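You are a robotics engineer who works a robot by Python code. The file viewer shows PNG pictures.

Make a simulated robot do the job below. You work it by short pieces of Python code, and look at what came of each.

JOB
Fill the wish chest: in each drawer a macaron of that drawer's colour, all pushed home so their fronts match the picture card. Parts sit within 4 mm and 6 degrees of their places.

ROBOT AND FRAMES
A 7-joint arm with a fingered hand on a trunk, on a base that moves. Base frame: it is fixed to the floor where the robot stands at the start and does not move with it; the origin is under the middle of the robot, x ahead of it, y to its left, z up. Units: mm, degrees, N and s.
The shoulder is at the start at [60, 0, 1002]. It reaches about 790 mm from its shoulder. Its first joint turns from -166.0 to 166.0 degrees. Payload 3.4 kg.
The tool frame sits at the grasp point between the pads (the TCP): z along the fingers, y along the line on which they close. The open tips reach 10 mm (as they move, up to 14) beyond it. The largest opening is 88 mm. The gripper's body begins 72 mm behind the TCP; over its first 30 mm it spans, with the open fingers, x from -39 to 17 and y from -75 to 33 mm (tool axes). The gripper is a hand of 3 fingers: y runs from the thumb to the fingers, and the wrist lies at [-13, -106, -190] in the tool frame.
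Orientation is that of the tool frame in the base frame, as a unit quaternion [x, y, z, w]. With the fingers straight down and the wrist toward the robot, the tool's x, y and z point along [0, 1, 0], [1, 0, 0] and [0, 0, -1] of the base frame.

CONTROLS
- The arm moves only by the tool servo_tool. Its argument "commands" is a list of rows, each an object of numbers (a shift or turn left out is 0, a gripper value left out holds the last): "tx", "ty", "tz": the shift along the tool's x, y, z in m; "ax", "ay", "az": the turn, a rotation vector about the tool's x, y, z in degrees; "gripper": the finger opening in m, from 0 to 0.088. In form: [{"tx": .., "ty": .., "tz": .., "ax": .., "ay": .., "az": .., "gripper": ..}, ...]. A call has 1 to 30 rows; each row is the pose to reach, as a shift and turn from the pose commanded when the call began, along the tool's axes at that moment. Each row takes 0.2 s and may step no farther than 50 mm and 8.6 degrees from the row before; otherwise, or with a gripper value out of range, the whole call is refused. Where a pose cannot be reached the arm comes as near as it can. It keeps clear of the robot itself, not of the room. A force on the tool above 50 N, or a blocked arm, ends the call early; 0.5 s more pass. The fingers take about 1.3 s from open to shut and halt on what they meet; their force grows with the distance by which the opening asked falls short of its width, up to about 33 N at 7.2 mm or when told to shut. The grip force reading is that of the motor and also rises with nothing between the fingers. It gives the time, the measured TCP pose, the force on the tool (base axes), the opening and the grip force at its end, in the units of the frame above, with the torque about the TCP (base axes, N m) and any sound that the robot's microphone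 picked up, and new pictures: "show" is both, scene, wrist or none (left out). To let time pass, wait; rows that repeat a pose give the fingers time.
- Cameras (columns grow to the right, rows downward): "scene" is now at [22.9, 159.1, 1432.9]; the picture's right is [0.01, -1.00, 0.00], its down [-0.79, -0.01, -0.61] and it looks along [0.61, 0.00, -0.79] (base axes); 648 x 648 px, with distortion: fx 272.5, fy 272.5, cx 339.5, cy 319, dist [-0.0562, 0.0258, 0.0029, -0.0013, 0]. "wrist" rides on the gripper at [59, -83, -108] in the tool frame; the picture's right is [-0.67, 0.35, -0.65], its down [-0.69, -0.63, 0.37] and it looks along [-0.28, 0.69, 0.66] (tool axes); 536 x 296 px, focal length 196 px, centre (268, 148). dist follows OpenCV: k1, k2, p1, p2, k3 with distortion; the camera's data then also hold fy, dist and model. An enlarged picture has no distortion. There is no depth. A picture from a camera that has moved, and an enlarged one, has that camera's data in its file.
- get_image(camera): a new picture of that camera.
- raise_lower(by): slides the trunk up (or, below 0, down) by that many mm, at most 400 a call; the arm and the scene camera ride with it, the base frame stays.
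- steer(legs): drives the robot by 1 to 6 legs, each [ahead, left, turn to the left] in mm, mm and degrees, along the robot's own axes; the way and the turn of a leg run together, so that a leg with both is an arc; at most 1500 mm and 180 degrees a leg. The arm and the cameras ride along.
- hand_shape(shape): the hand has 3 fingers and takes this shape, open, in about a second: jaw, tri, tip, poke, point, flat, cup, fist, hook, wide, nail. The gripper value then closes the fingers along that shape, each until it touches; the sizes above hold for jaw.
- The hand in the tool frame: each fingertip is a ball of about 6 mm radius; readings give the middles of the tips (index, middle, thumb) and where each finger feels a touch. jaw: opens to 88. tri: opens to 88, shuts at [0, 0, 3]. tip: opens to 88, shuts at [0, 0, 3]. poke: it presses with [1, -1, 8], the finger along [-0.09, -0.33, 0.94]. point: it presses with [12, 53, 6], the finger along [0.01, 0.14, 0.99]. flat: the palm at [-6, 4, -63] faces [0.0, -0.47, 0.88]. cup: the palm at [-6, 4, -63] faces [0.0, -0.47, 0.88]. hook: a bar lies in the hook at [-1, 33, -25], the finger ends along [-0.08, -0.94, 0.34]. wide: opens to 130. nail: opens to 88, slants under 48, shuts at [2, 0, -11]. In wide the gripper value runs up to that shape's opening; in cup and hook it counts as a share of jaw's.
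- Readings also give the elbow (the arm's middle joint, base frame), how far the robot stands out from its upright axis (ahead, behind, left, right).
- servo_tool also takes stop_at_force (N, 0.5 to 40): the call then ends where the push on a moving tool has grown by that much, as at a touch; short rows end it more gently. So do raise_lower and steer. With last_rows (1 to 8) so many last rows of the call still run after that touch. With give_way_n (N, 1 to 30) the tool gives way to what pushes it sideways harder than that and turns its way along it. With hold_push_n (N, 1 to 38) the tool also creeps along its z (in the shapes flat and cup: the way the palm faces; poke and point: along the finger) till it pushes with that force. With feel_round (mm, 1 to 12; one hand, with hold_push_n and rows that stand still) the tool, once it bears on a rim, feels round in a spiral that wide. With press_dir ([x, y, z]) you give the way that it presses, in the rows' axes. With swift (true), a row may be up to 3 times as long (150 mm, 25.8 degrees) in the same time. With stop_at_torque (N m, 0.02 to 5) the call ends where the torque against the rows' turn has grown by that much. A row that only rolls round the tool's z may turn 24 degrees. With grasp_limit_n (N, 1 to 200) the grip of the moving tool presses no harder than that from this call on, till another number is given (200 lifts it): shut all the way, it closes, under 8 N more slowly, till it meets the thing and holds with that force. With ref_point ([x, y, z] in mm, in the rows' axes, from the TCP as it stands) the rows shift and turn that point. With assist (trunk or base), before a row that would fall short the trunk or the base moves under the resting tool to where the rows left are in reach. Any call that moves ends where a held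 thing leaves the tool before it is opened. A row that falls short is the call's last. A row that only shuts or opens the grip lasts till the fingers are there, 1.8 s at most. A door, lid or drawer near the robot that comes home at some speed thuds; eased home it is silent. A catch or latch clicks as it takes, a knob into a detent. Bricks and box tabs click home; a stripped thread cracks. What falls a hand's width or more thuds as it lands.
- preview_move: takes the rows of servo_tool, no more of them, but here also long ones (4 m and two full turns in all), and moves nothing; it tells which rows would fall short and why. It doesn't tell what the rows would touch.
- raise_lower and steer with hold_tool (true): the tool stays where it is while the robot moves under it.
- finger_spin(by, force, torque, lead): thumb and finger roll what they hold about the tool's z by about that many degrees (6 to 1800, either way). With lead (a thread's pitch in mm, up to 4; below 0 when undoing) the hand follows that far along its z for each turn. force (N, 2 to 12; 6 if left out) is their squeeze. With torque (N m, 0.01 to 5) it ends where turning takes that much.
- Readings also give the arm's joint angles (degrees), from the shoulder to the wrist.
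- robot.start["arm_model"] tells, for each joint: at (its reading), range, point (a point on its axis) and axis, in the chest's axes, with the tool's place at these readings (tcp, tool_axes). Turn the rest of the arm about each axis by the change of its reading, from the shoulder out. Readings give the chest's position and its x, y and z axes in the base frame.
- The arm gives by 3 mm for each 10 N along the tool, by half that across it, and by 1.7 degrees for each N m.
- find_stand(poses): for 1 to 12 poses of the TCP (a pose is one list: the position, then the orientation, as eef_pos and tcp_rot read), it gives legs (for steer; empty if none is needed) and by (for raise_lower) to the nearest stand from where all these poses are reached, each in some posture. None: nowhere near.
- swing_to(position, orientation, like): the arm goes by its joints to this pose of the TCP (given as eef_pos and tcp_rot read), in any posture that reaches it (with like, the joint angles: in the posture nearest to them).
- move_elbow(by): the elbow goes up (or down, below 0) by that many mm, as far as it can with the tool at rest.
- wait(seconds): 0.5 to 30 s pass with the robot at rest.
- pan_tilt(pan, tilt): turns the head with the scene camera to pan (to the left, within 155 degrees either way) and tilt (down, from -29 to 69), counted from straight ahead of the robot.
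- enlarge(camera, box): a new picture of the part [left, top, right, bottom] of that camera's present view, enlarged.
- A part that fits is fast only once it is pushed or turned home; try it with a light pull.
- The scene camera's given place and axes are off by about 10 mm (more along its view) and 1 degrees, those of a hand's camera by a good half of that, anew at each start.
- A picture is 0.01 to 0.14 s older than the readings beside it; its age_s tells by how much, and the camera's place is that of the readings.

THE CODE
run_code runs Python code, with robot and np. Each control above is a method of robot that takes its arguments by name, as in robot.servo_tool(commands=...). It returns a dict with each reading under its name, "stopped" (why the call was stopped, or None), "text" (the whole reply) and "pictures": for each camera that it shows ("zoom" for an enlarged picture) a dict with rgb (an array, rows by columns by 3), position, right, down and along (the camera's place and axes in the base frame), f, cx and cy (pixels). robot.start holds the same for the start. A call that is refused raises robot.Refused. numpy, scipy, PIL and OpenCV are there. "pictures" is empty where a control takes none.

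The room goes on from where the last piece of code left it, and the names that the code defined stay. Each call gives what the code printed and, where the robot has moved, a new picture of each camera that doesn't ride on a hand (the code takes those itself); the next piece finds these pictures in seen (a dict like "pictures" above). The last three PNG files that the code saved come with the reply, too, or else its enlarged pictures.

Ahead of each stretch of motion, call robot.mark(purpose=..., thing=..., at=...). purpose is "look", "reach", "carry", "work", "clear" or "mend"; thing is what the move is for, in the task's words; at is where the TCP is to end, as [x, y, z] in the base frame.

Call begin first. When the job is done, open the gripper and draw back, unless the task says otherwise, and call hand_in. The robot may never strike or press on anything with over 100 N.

Request:
begin()

```text
The code runs in /workdir/runs/start0.
t: 0.0
eef_pos: [297.5, -172.8, 1187.4]
tcp_rot: [0.707, 0.707, 0.0, 0.001]
ft_force: [0.2, -1.1, -0.4]
wrist_torque: [-0.02, 0.03, 0.01]
gripper_width: 87.3
finger_force: 0.1
shape: jaw
fingertips: [[5.6, 49.5, 2.3], [-9.7, 49.5, 3.3], [-0.1, -50.4, 0.7]]
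joint angles: [43.3, -21.0, -7.4, 94.4, 25.4, 82.0, -48.7]
elbow: [9.9, 37.1, 1257.8]
trunk travel left (down, up): [-475.0, 115.0]
robot x, y, heading: [0.0, -2.9, -0.2]
stands out: [361.0, 245.0, 237.0, 237.0]
chest position: [-0.1, 0.8, 1002.2]
chest axes: [[1.0, 0.0, 0.0008], [0.0, 1.0, -0.0004], [-0.0008, 0.0004, 1.0]]
head pan, tilt: [0.4, 52.3]
at 0 s; pictures: scene
```

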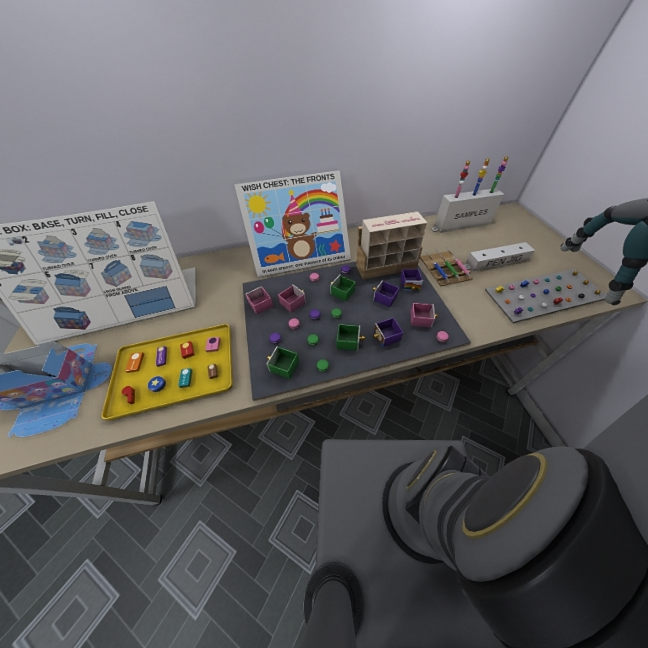

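```python
from PIL import Image
import json
print(robot.start.keys())
print(robot.start['text'])
print(robot.start['arm_model'])
p=robot.start['pictures']['scene']
print({k:v for k,v in p.items() if k!='rgb'})
z1=robot.enlarge(camera='scene',box=[230,160,350,280])
z2=robot.enlarge(camera='scene',box=[235,200,475,400])
z3=robot.enlarge(camera='scene',box=[340,195,450,305])
for z in (z1,z2,z3):
    q=z['pictures']['zoom']; print(q['rgb'].shape,{k:v for k,v in q.items() if k!='rgb'})
print(z1['text'])
```

```text
dict_keys(['stopped', 'text', 't', 'eef_pos', 'tcp_rot', 'ft_force', 'wrist_torque', 'gripper_width', 'finger_force', 'shape', 'fingertips', 'joint angles', 'elbow', 'trunk travel left (down, up)', 'robot x, y, heading', 'stands out', 'chest position', 'chest axes', 'head pan, tilt', 'pictures', 'arm_model'])
t: 0.0
eef_pos: [297.5, -172.8, 1187.4]
tcp_rot: [0.707, 0.707, 0.0, 0.001]
ft_force: [0.2, -1.1, -0.4]
wrist_torque: [-0.02, 0.03, 0.01]
gripper_width: 87.3
finger_force: 0.1
shape: jaw
fingertips: [[5.6, 49.5, 2.3], [-9.7, 49.5, 3.3], [-0.1, -50.4, 0.7]]
joint angles: [43.3, -21.0, -7.4, 94.4, 25.4, 82.0, -48.7]
elbow: [9.9, 37.1, 1257.8]
trunk travel left (down, up): [-475.0, 115.0]
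robot x, y, heading: [0.0, -2.9, -0.2]
stands out: [361.0, 245.0, 237.0, 237.0]
chest position: [-0.1, 0.8, 1002.2]
chest axes: [[1.0, 0.0, 0.0008], [0.0, 1.0, -0.0004], [-0.0008, 0.0004, 1.0]]
head pan, tilt: [0.4, 52.3]
{'at': [43.26, -21.01, -7.41, 94.38, 25.36, 82.04, -48.74], 'range': [[-164.0, 164.0], [-84.0, 118.0], [-147.0, 147.0], [2.0, 147.0], [-164.0, 164.0], [-115.0, 115.0], [-172.0, 172.0]], 'point': [[60.7, -0.3, -153.2], [60.8, -0.4, 0.3], [40.5, 18.8, 73.3], [13.1, 38.5, 255.6], [65.8, -29.0, 316.5], [193.4, -186.4, 376.2], [235.5, -186.5, 320.2]], 'axis': [[-0.0008, 0.0004, -1.0], [0.6853, 0.7282, -0.0003], [-0.2604, 0.2454, 0.9338], [0.7673, 0.6396, 0.0459], [0.6042, -0.7451, 0.2825], [0.6014, 0.6589, 0.4519], [0.6015, -0.0011, -0.7989]], 'slides': [False, False, False, False, False, False, False], 'tcp': [299.2, -173.9, 186.3], 'tool_axes': [[0.0013, 1.0, -0.0004], [1.0, -0.0013, -0.0004], [-0.0004, -0.0004, -1.0]]}
{'position': array([  22.9,  159.1, 1432.9]), 'right': array([ 6.6e-03, -1.0e+00,  4.0e-04]), 'down': array([-0.7909, -0.0054, -0.6119]), 'along': array([ 0.6119,  0.0037, -0.791 ]), 'f': 272.5, 'cx': 339.5, 'cy': 319.0, 'fy': 272.5, 'dist': array([-0.0562,  0.0258,  0.0029, -0.0013,  0.    ]), 'model': 'radial', 'age_s': 0.032}
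(648, 648, 3) {'position': array([  22.9,  159.1, 1432.9]), 'right': array([ 6.6e-03, -1.0e+00,  4.0e-04]), 'down': array([-0.7909, -0.0054, -0.6119]), 'along': array([ 0.6119,  0.0037, -0.791 ]), 'f': 1419.7, 'cx': 587.8, 'cy': 851.6, 'age_s': 0.032}
(648, 648, 3) {'position': array([  22.9,  159.1, 1432.9]), 'right': array([ 6.6e-03, -1.0e+00,  4.0e-04]), 'down': array([-0.7909, -0.0054, -0.6119]), 'along': array([ 0.6119,  0.0037, -0.791 ]), 'f': 719.5, 'cx': 280.6, 'cy': 377.2, 'age_s': 0.032}
(648, 648, 3) {'position': array([  22.9,  159.1, 1432.9]), 'right': array([ 6.6e-03, -1.0e+00,  4.0e-04]), 'down': array([-0.7909, -0.0054, -0.6119]), 'along': array([ 0.6119,  0.0037, -0.791 ]), 'f': 1562.5, 'cx': -1.9, 'cy': 728.4, 'age_s': 0.032}
5.21 times; it has an f, cx and cy of its own
at 0 s; pictures: 002_zoom.png, 003_zoom.png, 004_zoom.png
```

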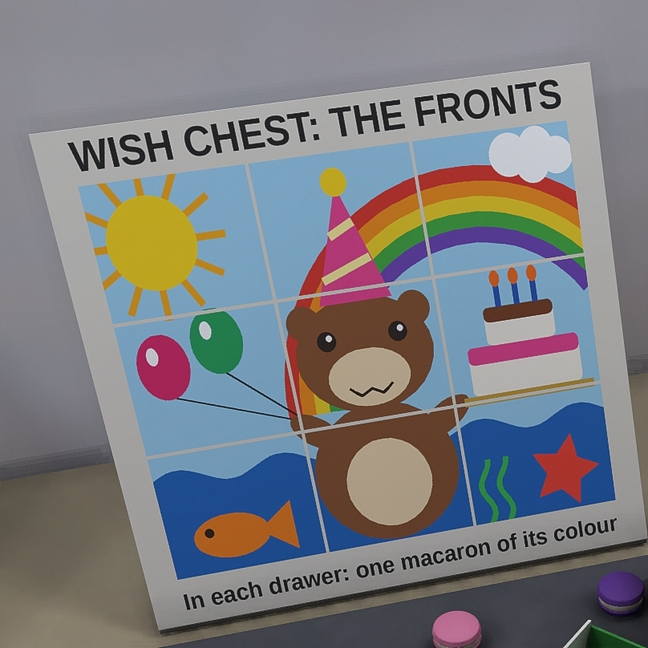

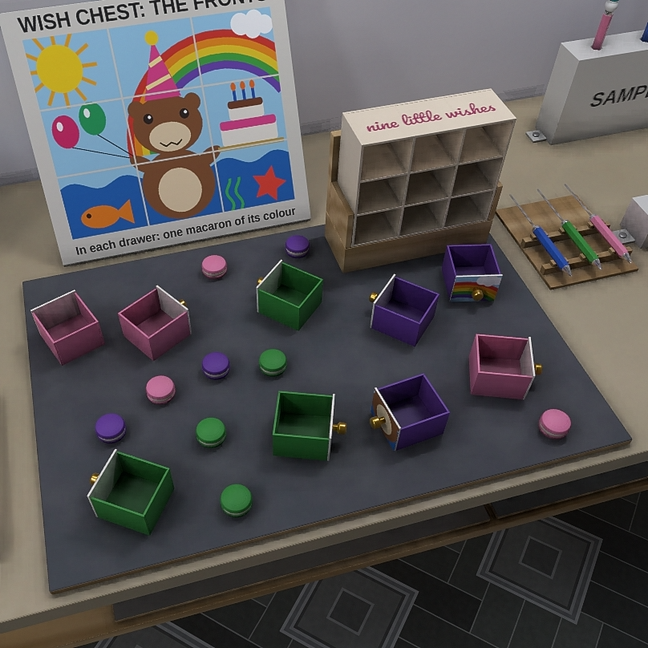

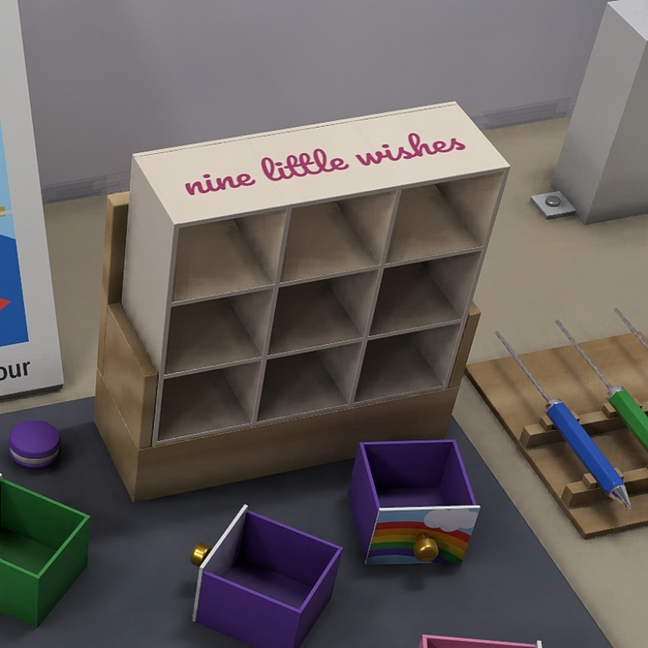

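```python
import cv2, os
os.makedirs('im',exist_ok=True)
S={}
def zoom(name,box,cam='scene',save=True):
    z=robot.enlarge(camera=cam,box=box)['pictures']['zoom']
    S[name]=z
    return z
def save(name,arr):
    Image.fromarray(arr).save(name+'.png')
zoom('a1',[238,270,338,370]);zoom('a2',[315,255,425,365]);zoom('a3',[255,305,355,405]);
zoom('a4',[365,275,465,375],)
for n in ['a1','a2','a3','a4']:
    save('im/'+n,S[n]['rgb'])
save('v1',np.hstack([S['a1']['rgb'],S['a2']['rgb']]))
save('v2',np.hstack([S['a3']['rgb'],S['a4']['rgb']]))
```

```text
at 0 s; pictures: a4.png, v1.png, v2.png
```

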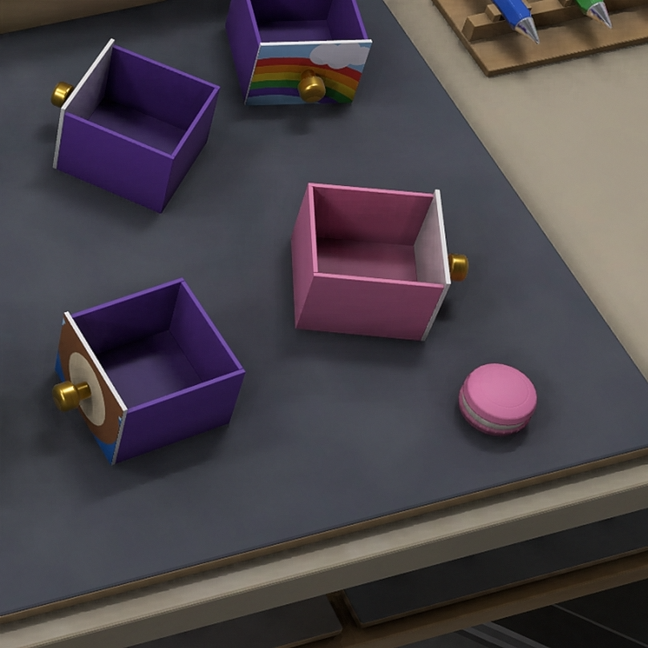

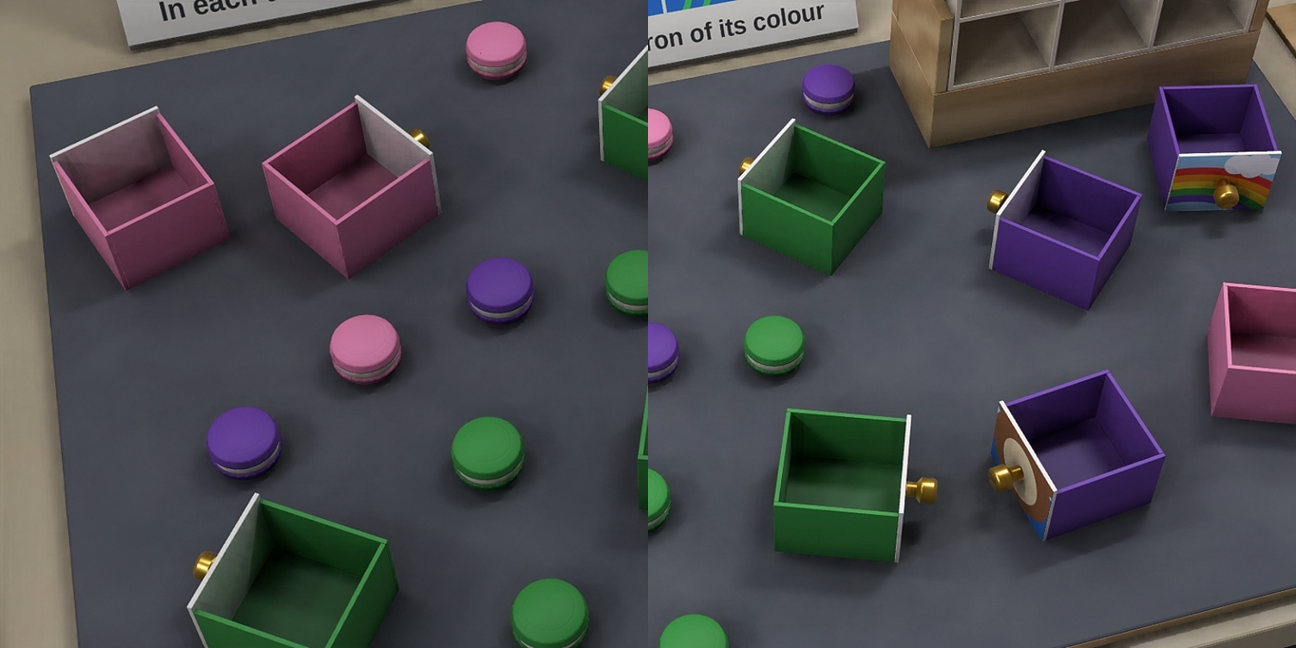

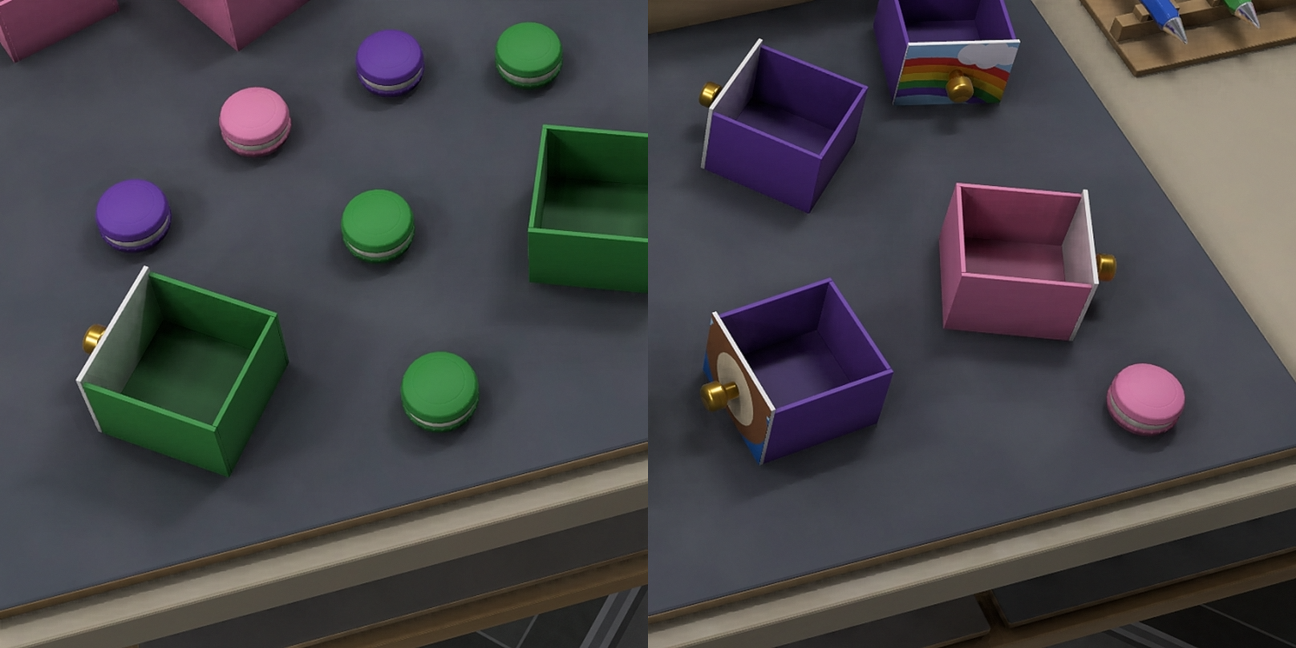

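```python
r=robot.get_image(camera='wrist')
w=r['pictures']['wrist']; S['w0']=w
print({k:v for k,v in w.items() if k!='rgb'})
save('v1',cv2.resize(w['rgb'],None,fx=2,fy=2,interpolation=cv2.INTER_CUBIC))
S['s0']=robot.get_image(camera='scene')['pictures']['scene']
save('v2',cv2.resize(S['s0']['rgb'],None,fx=2,fy=2,interpolation=cv2.INTER_CUBIC))
```

```text
{'position': array([ 213.6, -113.3, 1294.7]), 'right': array([ 0.348 , -0.669 ,  0.6567]), 'down': array([-0.6289, -0.6861, -0.3656]), 'along': array([ 0.6951, -0.2858, -0.6596]), 'f': 196.0, 'cx': 268.0, 'cy': 148.0, 'age_s': 0.024}
at 0 s; pictures: v1.png, v2.png
```

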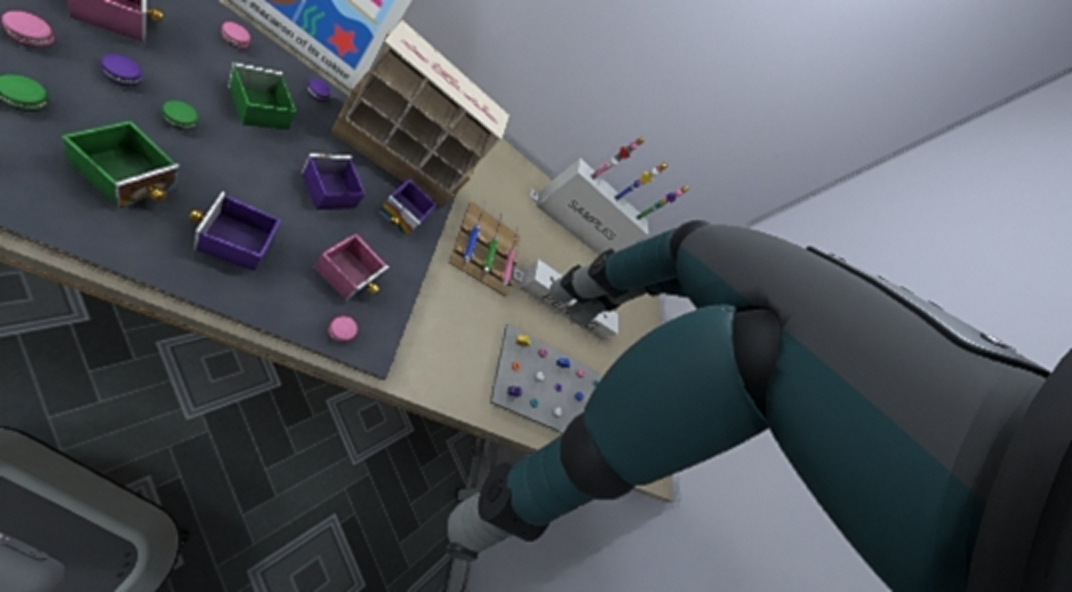

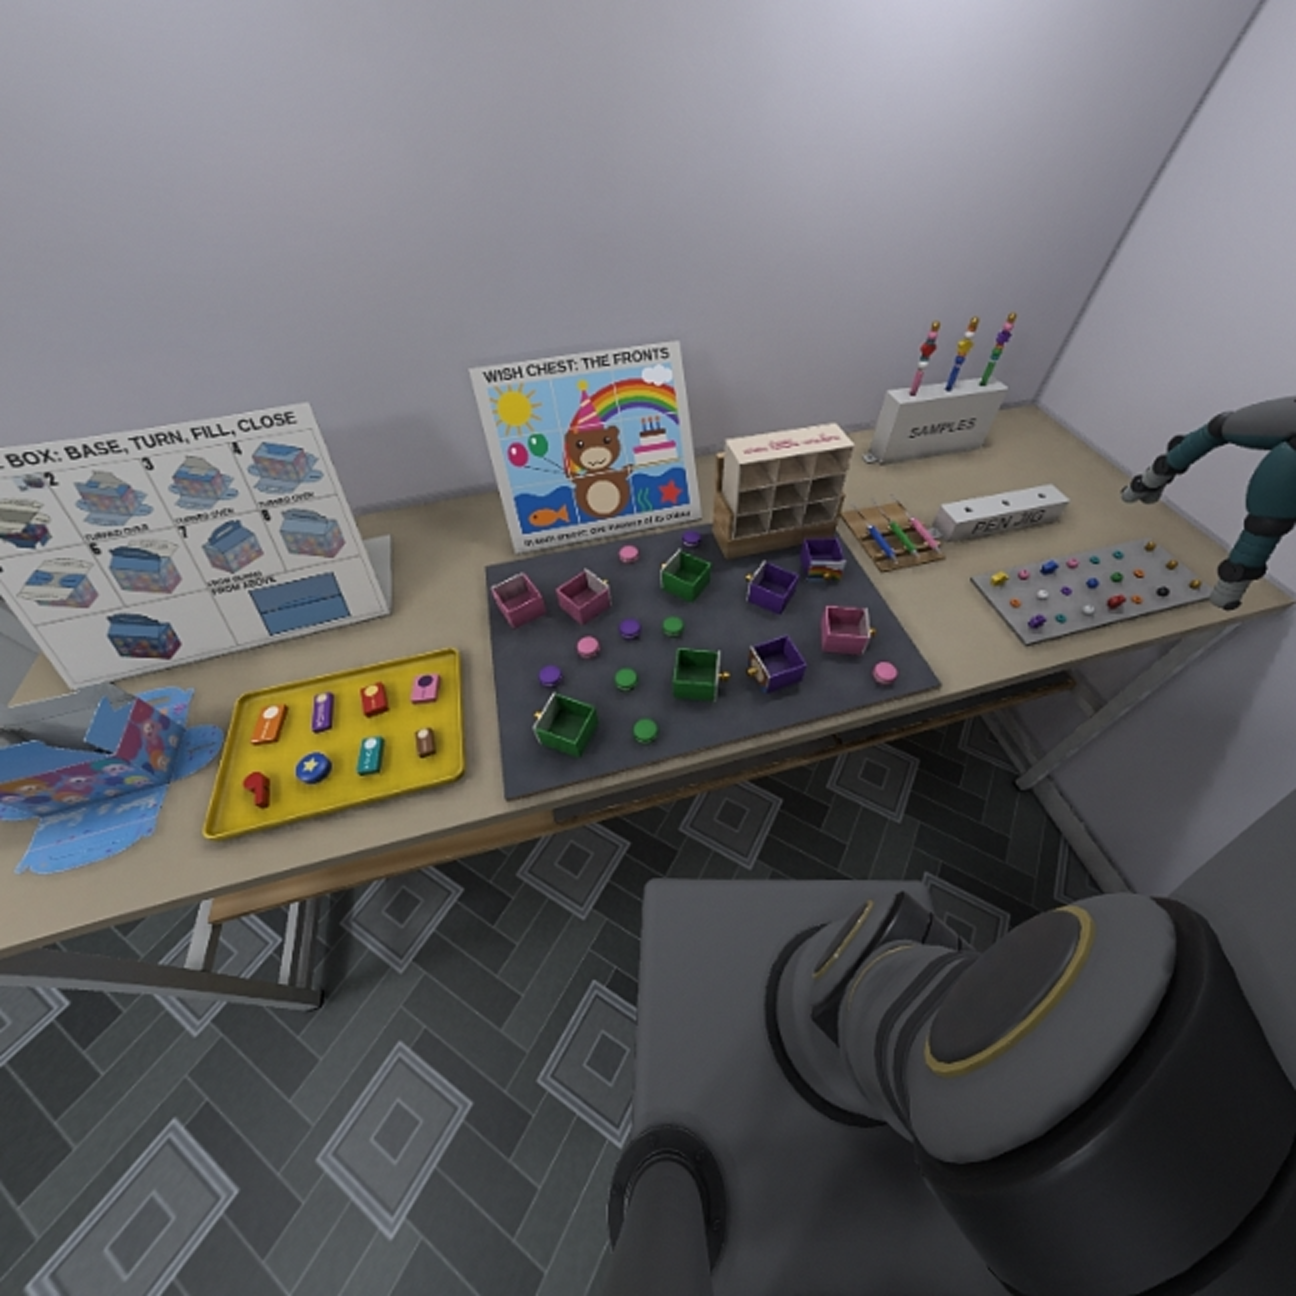

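```python
zoom('wa',[0,0,130,130],'wrist');zoom('wb',[90,50,220,180],'wrist');zoom('wc',[150,5,270,125],'wrist')
for n in ['wa','wb','wc']:
    print(S[n]['rgb'].shape,{k:v for k,v in S[n].items() if k!='rgb'})
save('v1',cv2.resize(S['wa']['rgb'],None,fx=2,fy=2,interpolation=cv2.INTER_CUBIC))
save('v2',cv2.resize(S['wb']['rgb'],None,fx=2,fy=2,interpolation=cv2.INTER_CUBIC))
save('v3',cv2.resize(S['wc']['rgb'],None,fx=2,fy=2,interpolation=cv2.INTER_CUBIC))
```

```text
(296, 536, 3) {'position': array([ 213.6, -113.3, 1294.7]), 'right': array([ 0.348 , -0.669 ,  0.6567]), 'down': array([-0.6289, -0.6861, -0.3656]), 'along': array([ 0.6951, -0.2858, -0.6596]), 'f': 446.3, 'cx': 610.2, 'cy': 337.0, 'age_s': 0.024}
(296, 536, 3) {'position': array([ 213.6, -113.3, 1294.7]), 'right': array([ 0.348 , -0.669 ,  0.6567]), 'down': array([-0.6289, -0.6861, -0.3656]), 'along': array([ 0.6951, -0.2858, -0.6596]), 'f': 446.3, 'cx': 525.3, 'cy': 223.1, 'age_s': 0.024}
(296, 536, 3) {'position': array([ 213.6, -113.3, 1294.7]), 'right': array([ 0.348 , -0.669 ,  0.6567]), 'down': array([-0.6289, -0.6861, -0.3656]), 'along': array([ 0.6951, -0.2858, -0.6596]), 'f': 483.5, 'cx': 411.1, 'cy': 352.7, 'age_s': 0.024}
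at 0 s; pictures: v1.png, v2.png, v3.png
```

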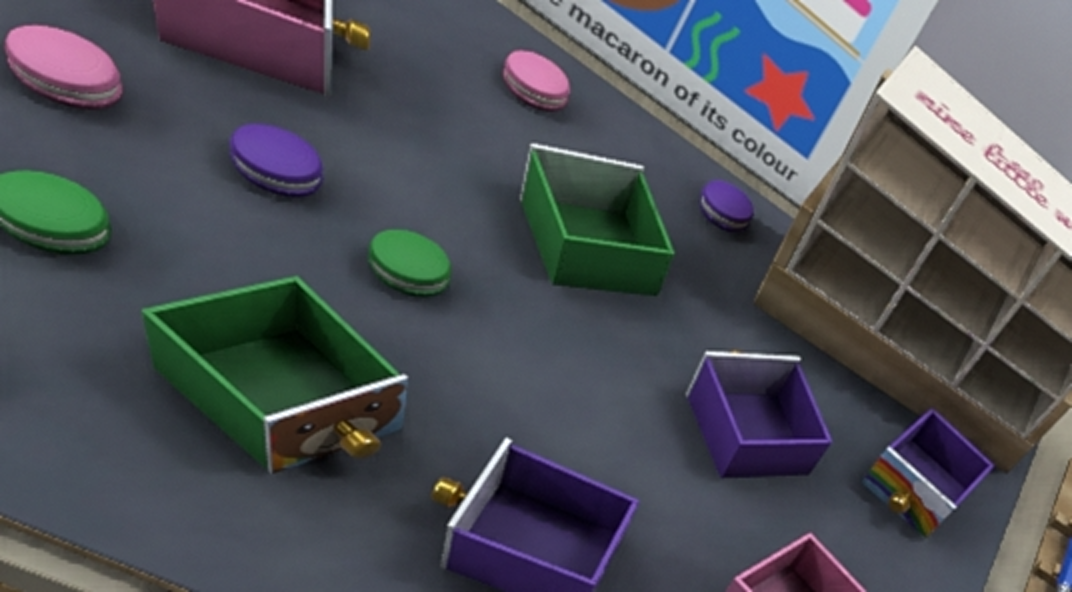

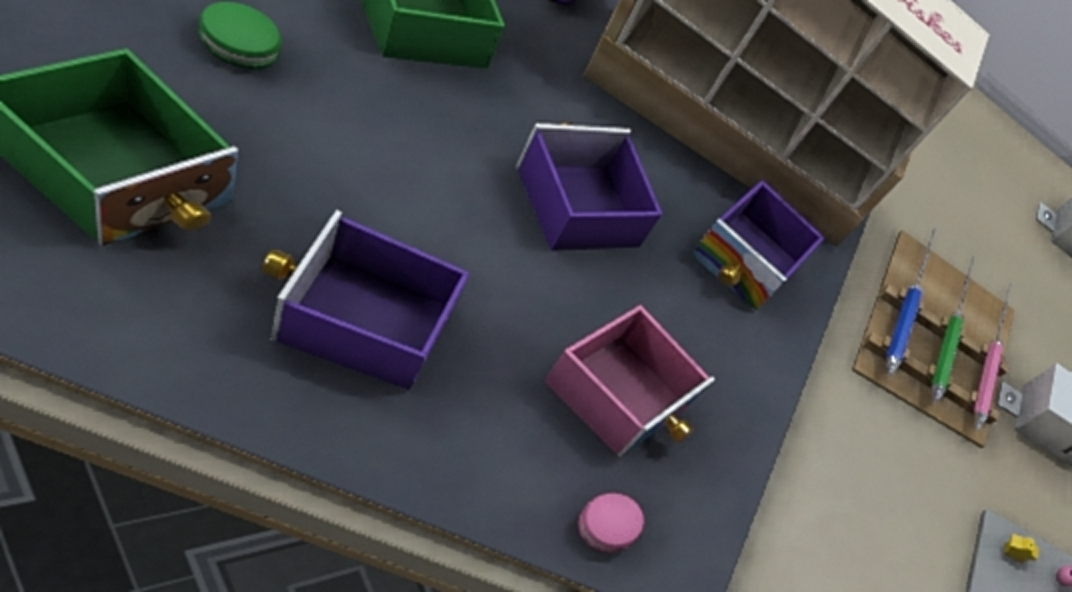

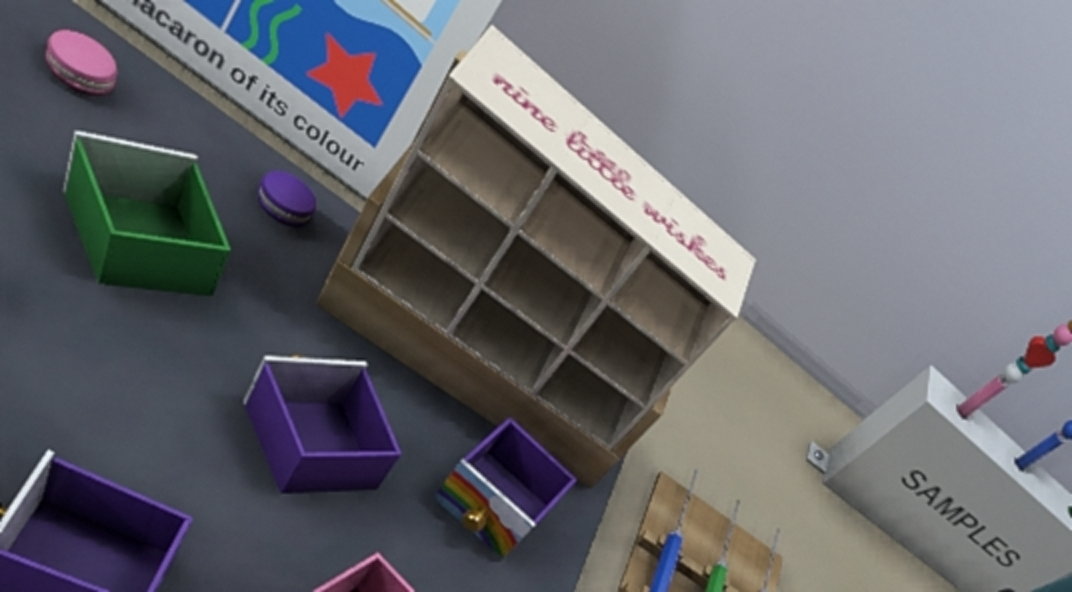

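```python
from scipy.spatial.transform import Rotation as Rot
from scipy.optimize import least_squares
np.set_printoptions(precision=1,suppress=True,linewidth=160)
def camR(c):
    M=np.array([c['right'],c['down'],c['along']],float).T
    u,s,vt=np.linalg.svd(M); return u@vt
def ray(c,uv):
    u,v=uv
    if 'dist' in c and c.get('dist') is not None:
        K=np.array([[c['f'],0,c['cx']],[0,c.get('fy',c['f']),c['cy']],[0,0,1]])
        x,y=cv2.undistortPoints(np.array([[[u,v]]],float),K,np.array(c['dist']))[0,0]
    else: x,y=(u-c['cx'])/c['f'],(v-c['cy'])/c['f']
    d=camR(c)@np.array([x,y,1.]); return np.array(c['position'],float),d/np.linalg.norm(d)
def proj(c,P):
    P=np.atleast_2d(P).astype(float)
    q=(P-c['position'])@camR(c)
    x=q[:,0]/q[:,2];y=q[:,1]/q[:,2]
    if 'dist' in c and c.get('dist') is not None:
        k1,k2,p1,p2,k3=c['dist'];r2=x*x+y*y;k=1+k1*r2+k2*r2**2+k3*r2**3
        x,y=x*k+2*p1*x*y+p2*(r2+2*x*x),y*k+p1*(r2+2*y*y)+2*p2*x*y
    return np.c_[x*c['f']+c['cx'],y*c.get('fy',c['f'])+c['cy']]
def atz(c,uv,z):
    o,d=ray(c,uv); return o+d*(z-o[2])/d[2]
def tri(*obs):
    A=np.zeros((3,3));b=np.zeros(3);rs=[]
    for c,uv in obs:
        o,d=ray(c,uv);M=np.eye(3)-np.outer(d,d);A+=M;b+=M@o;rs.append((o,M))
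    P=np.linalg.solve(A,b)
    return P,[np.linalg.norm(M@(P-o)) for o,M in rs]
pairs=[((309,184),(640,308)),((313,274),(568,350)),((438,191),(713,380)),((450,284),(643,429)),
((67,313),(339,212)),((126,411),(278,299)),((182,280),(468,273)),((244,372),(425,354)),
((63,109),(537,125)),((113,41),(630,131)),((220,88),(661,211)),((173,157),(571,214)),
((160,211),(555,248)),((114,463),(274,339)),((232,423),(411,387)),((296,329),(548,382)),((423,339),(619,456))]
for a,b in pairs:
    P,e=tri((S['a4'],a),(S['wb'],(b[0]/2-.25,b[1]/2-.25)));print(P,np.array(e))
```

```text
[529.3 -48.5 849.2] [3.7 3.7]
[480.8 -43.  847.1] [3.1 3.1]
[ 522.3 -103.   854.1] [3. 3.]
[469.2 -96.8 856. ] [2.8 2.8]
[456.8  64.3 848.9] [3.9 3.9]
[407.4  44.  849.3] [3.9 3.9]
[477.1  13.6 846.7] [3.3 3.3]
[430.2  -6.6 846.5] [2.7 2.7]
[571.7  58.3 851.3] [4.1 4.1]
[615.4  31.7 852.4] [3.9 3.9]
[585.3 -14.9 853.5] [2.8 2.8]
[543.5  10.7 850.6] [3.9 3.9]
[546.5  10.5 810.8] [3.1 3.1]
[408.6  43.8 808.9] [3.5 3.5]
[428.8  -7.6 811.6] [2.1 2.1]
[480.7 -43.8 808.1] [2.7 2.7]
[471.3 -97.1 814. ] [2.7 2.7]
at 0 s; pictures: none, as the robot has not moved
```

```python
import time
print(os.cpu_count())
s0=S['s0']
for uv in [(253.5,399),(470,343),(243,283)]: print(atz(s0,uv,810))
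for uv in [(0,475),(300,395),(645,303)]: print('edge',atz(s0,uv,807))
zoom('c0',[345,195,445,295]); zoom('h0',[540,195,648,315])
save('v1',cv2.resize(S['c0']['rgb'],None,fx=2,fy=2,interpolation=cv2.INTER_CUBIC))
save('v2',cv2.resize(S['h0']['rgb'],None,fx=1.5,fy=1.5,interpolation=cv2.INTER_CUBIC))
print({k:v for k,v in S['c0'].items() if k!='rgb'})
```

```text
2
[264.2 364.1 810. ]
[ 424.7 -196.4  810. ]
[650.9 476.1 810. ]
edge [106.2 846.6 807. ]
edge [276.5 255.1 807. ]
edge [ 581.9 -804.6  807. ]
{'position': array([  22.9,  159.1, 1432.9]), 'right': array([ 0., -1.,  0.]), 'down': array([-0.8, -0. , -0.6]), 'along': array([ 0.6,  0. , -0.8]), 'f': 1715.5, 'cx': -33.1, 'cy': 799.2, 'age_s': 0.032}
at 0 s; pictures: v1.png, v2.png
```

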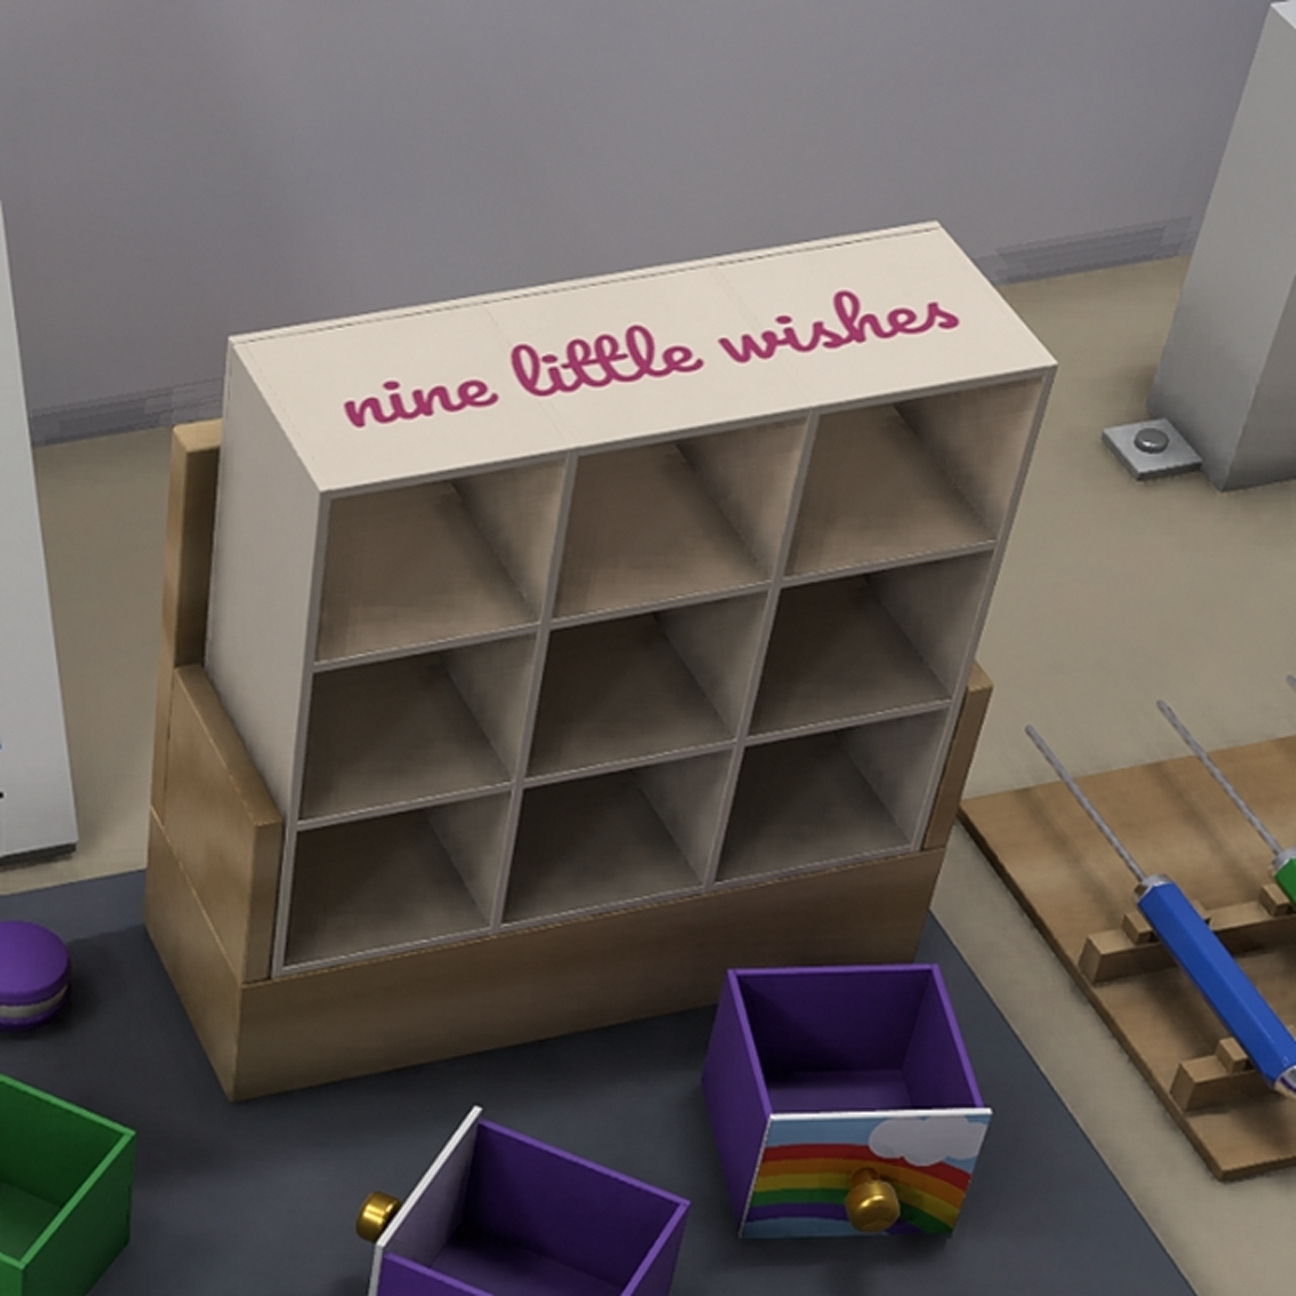

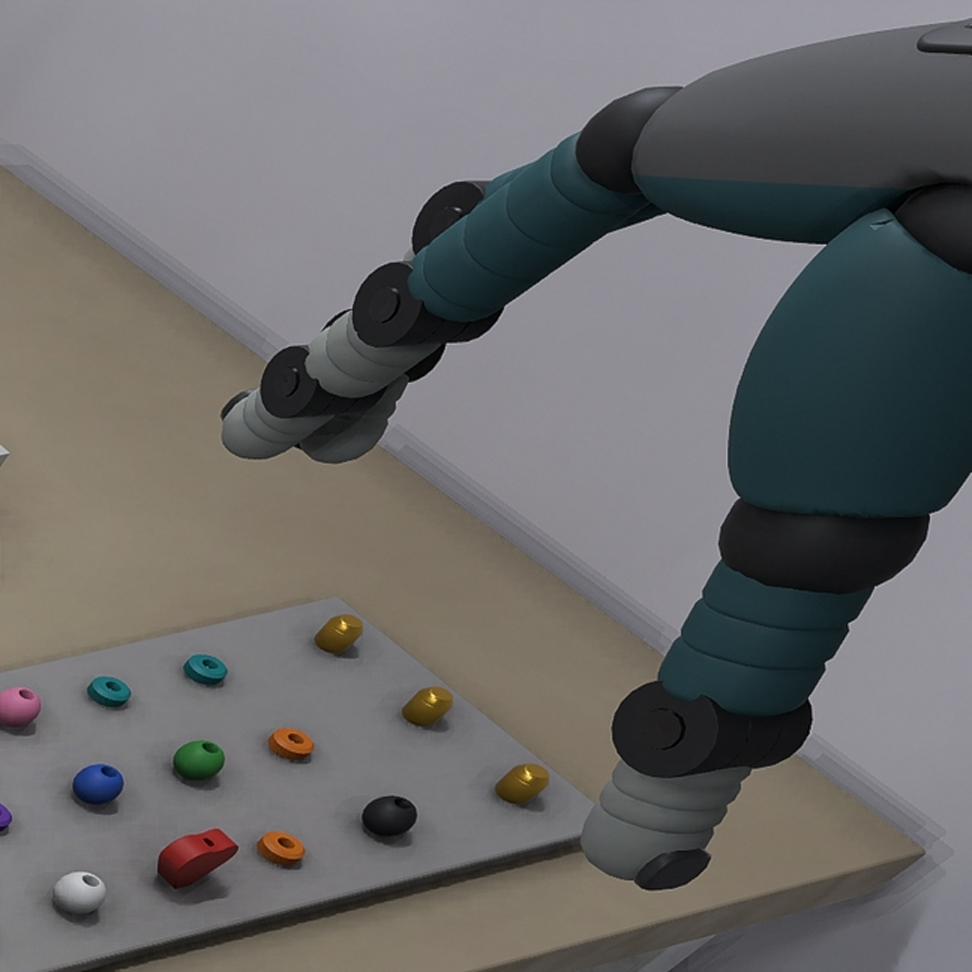

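```python
print(robot.start['tcp_rot'],robot.start['eef_pos'])
zoom('h1',[200,95,400,295],'wrist')
print({k:v for k,v in S['h1'].items() if k!='rgb'})
def Tof(r):
    T=np.eye(4);T[:3,:3]=Rot.from_quat(r['tcp_rot']).as_matrix();T[:3,3]=r['eef_pos'];return T
def ap(T,P): return np.asarray(P,float)@T[:3,:3].T+T[:3,3]
T0=Tof(robot.start)
tips=ap(T0,robot.start['fingertips'])
def mark_img(c,P,sc=2,rad=None,col=(255,0,0),img=None):
    im=cv2.resize(c['rgb'],None,fx=sc,fy=sc,interpolation=cv2.INTER_CUBIC) if img is None else img
    P=np.atleast_2d(P)
    for p,uv in zip(P,proj(c,P)):
        q=((uv+.5)*sc-.5).round().astype(int)
        cv2.circle(im,tuple(int(x) for x in q),2,col,-1)
        if rad:
            d=(p-c['position'])@camR(c)[:,2]
            cv2.circle(im,tuple(int(x) for x in q),int(rad/d*c['f']*sc),col,1)
    return im
save('v1',mark_img(S['h1'],tips,2,6))
save('v2',mark_img(S['h0'],tips,1.5,6))
```

```text
[0.707, 0.707, 0.0, 0.001] [297.5, -172.8, 1187.4]
{'position': array([ 213.6, -113.3, 1294.7]), 'right': array([ 0.3, -0.7,  0.7]), 'down': array([-0.6, -0.7, -0.4]), 'along': array([ 0.7, -0.3, -0.7]), 'f': 290.1, 'cx': 220.6, 'cy': 78.4, 'age_s': 0.024}
at 0 s; pictures: v1.png, v2.png
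```

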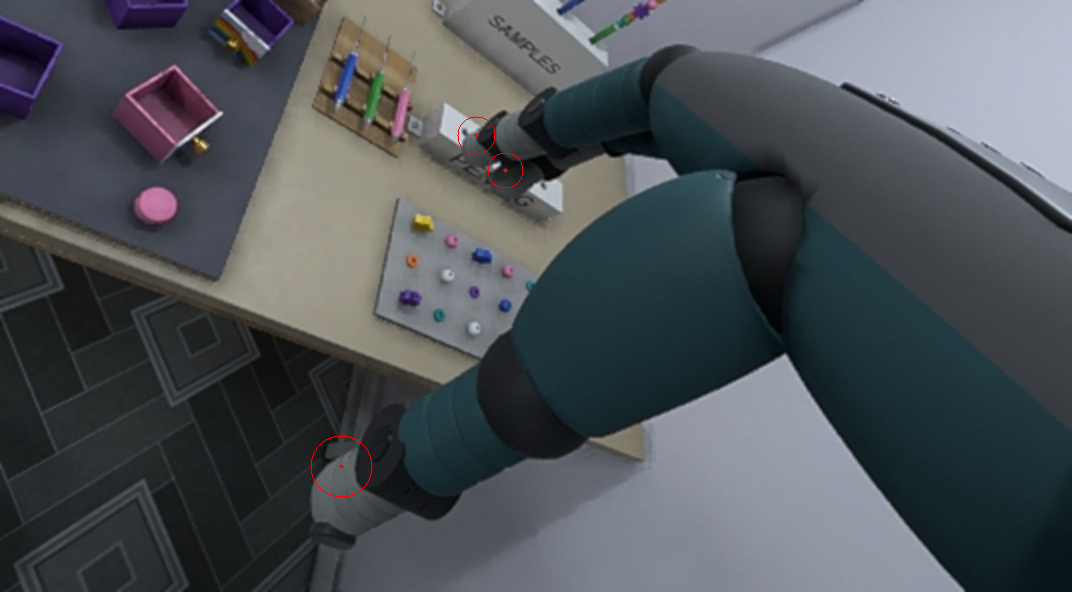

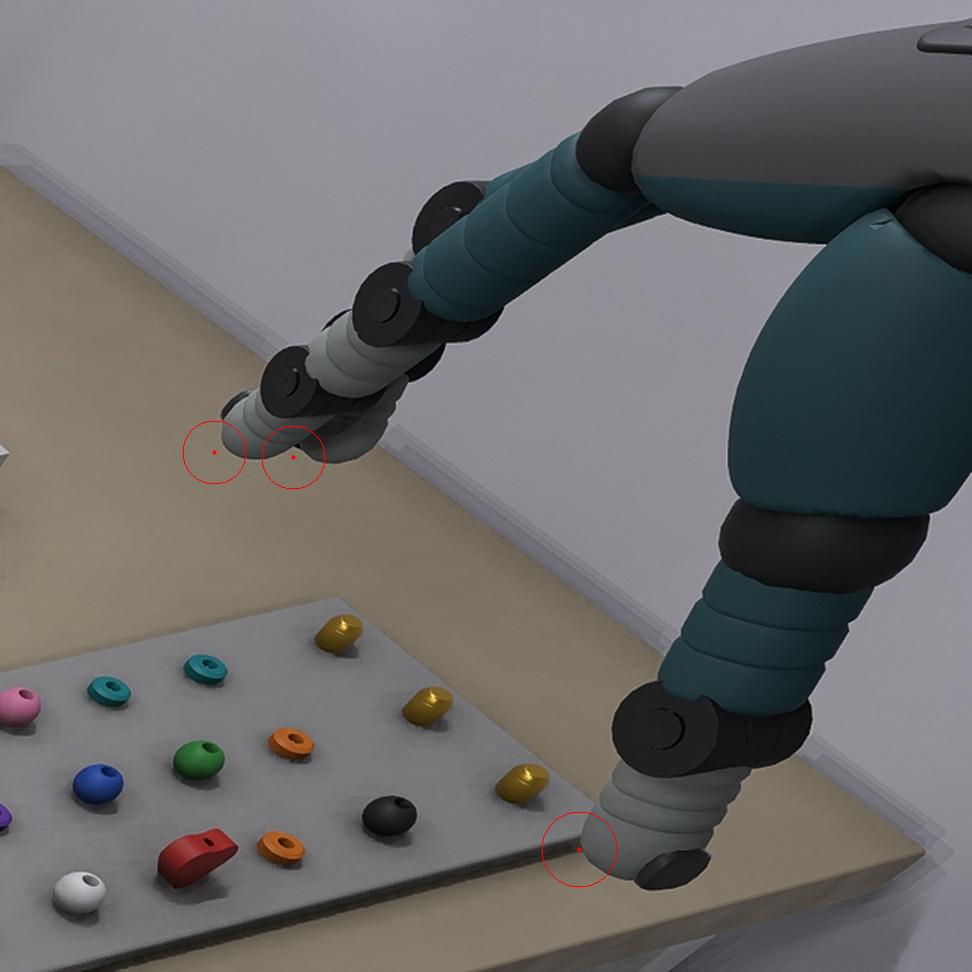

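```python
def crop(c,box,sc):
    l,t,r,b=box
    return cv2.resize(c['rgb'][t:b,l:r],None,fx=sc,fy=sc,interpolation=cv2.INTER_CUBIC)
zoom('a5',[315,290,423,398])
save('v1',crop(S['a5'],(100,150,560,400),3))
save('v2',crop(S['c0'],(120,380,400,540),5))
zoom('wd',[20,50,110,100],'wrist')
zoom('we',[25,55,115,105],'wrist')
save('v3',crop(S['we'],(0,0,536,296),2))
```

```text
at 0 s; pictures: v1.png, v2.png, v3.png
```

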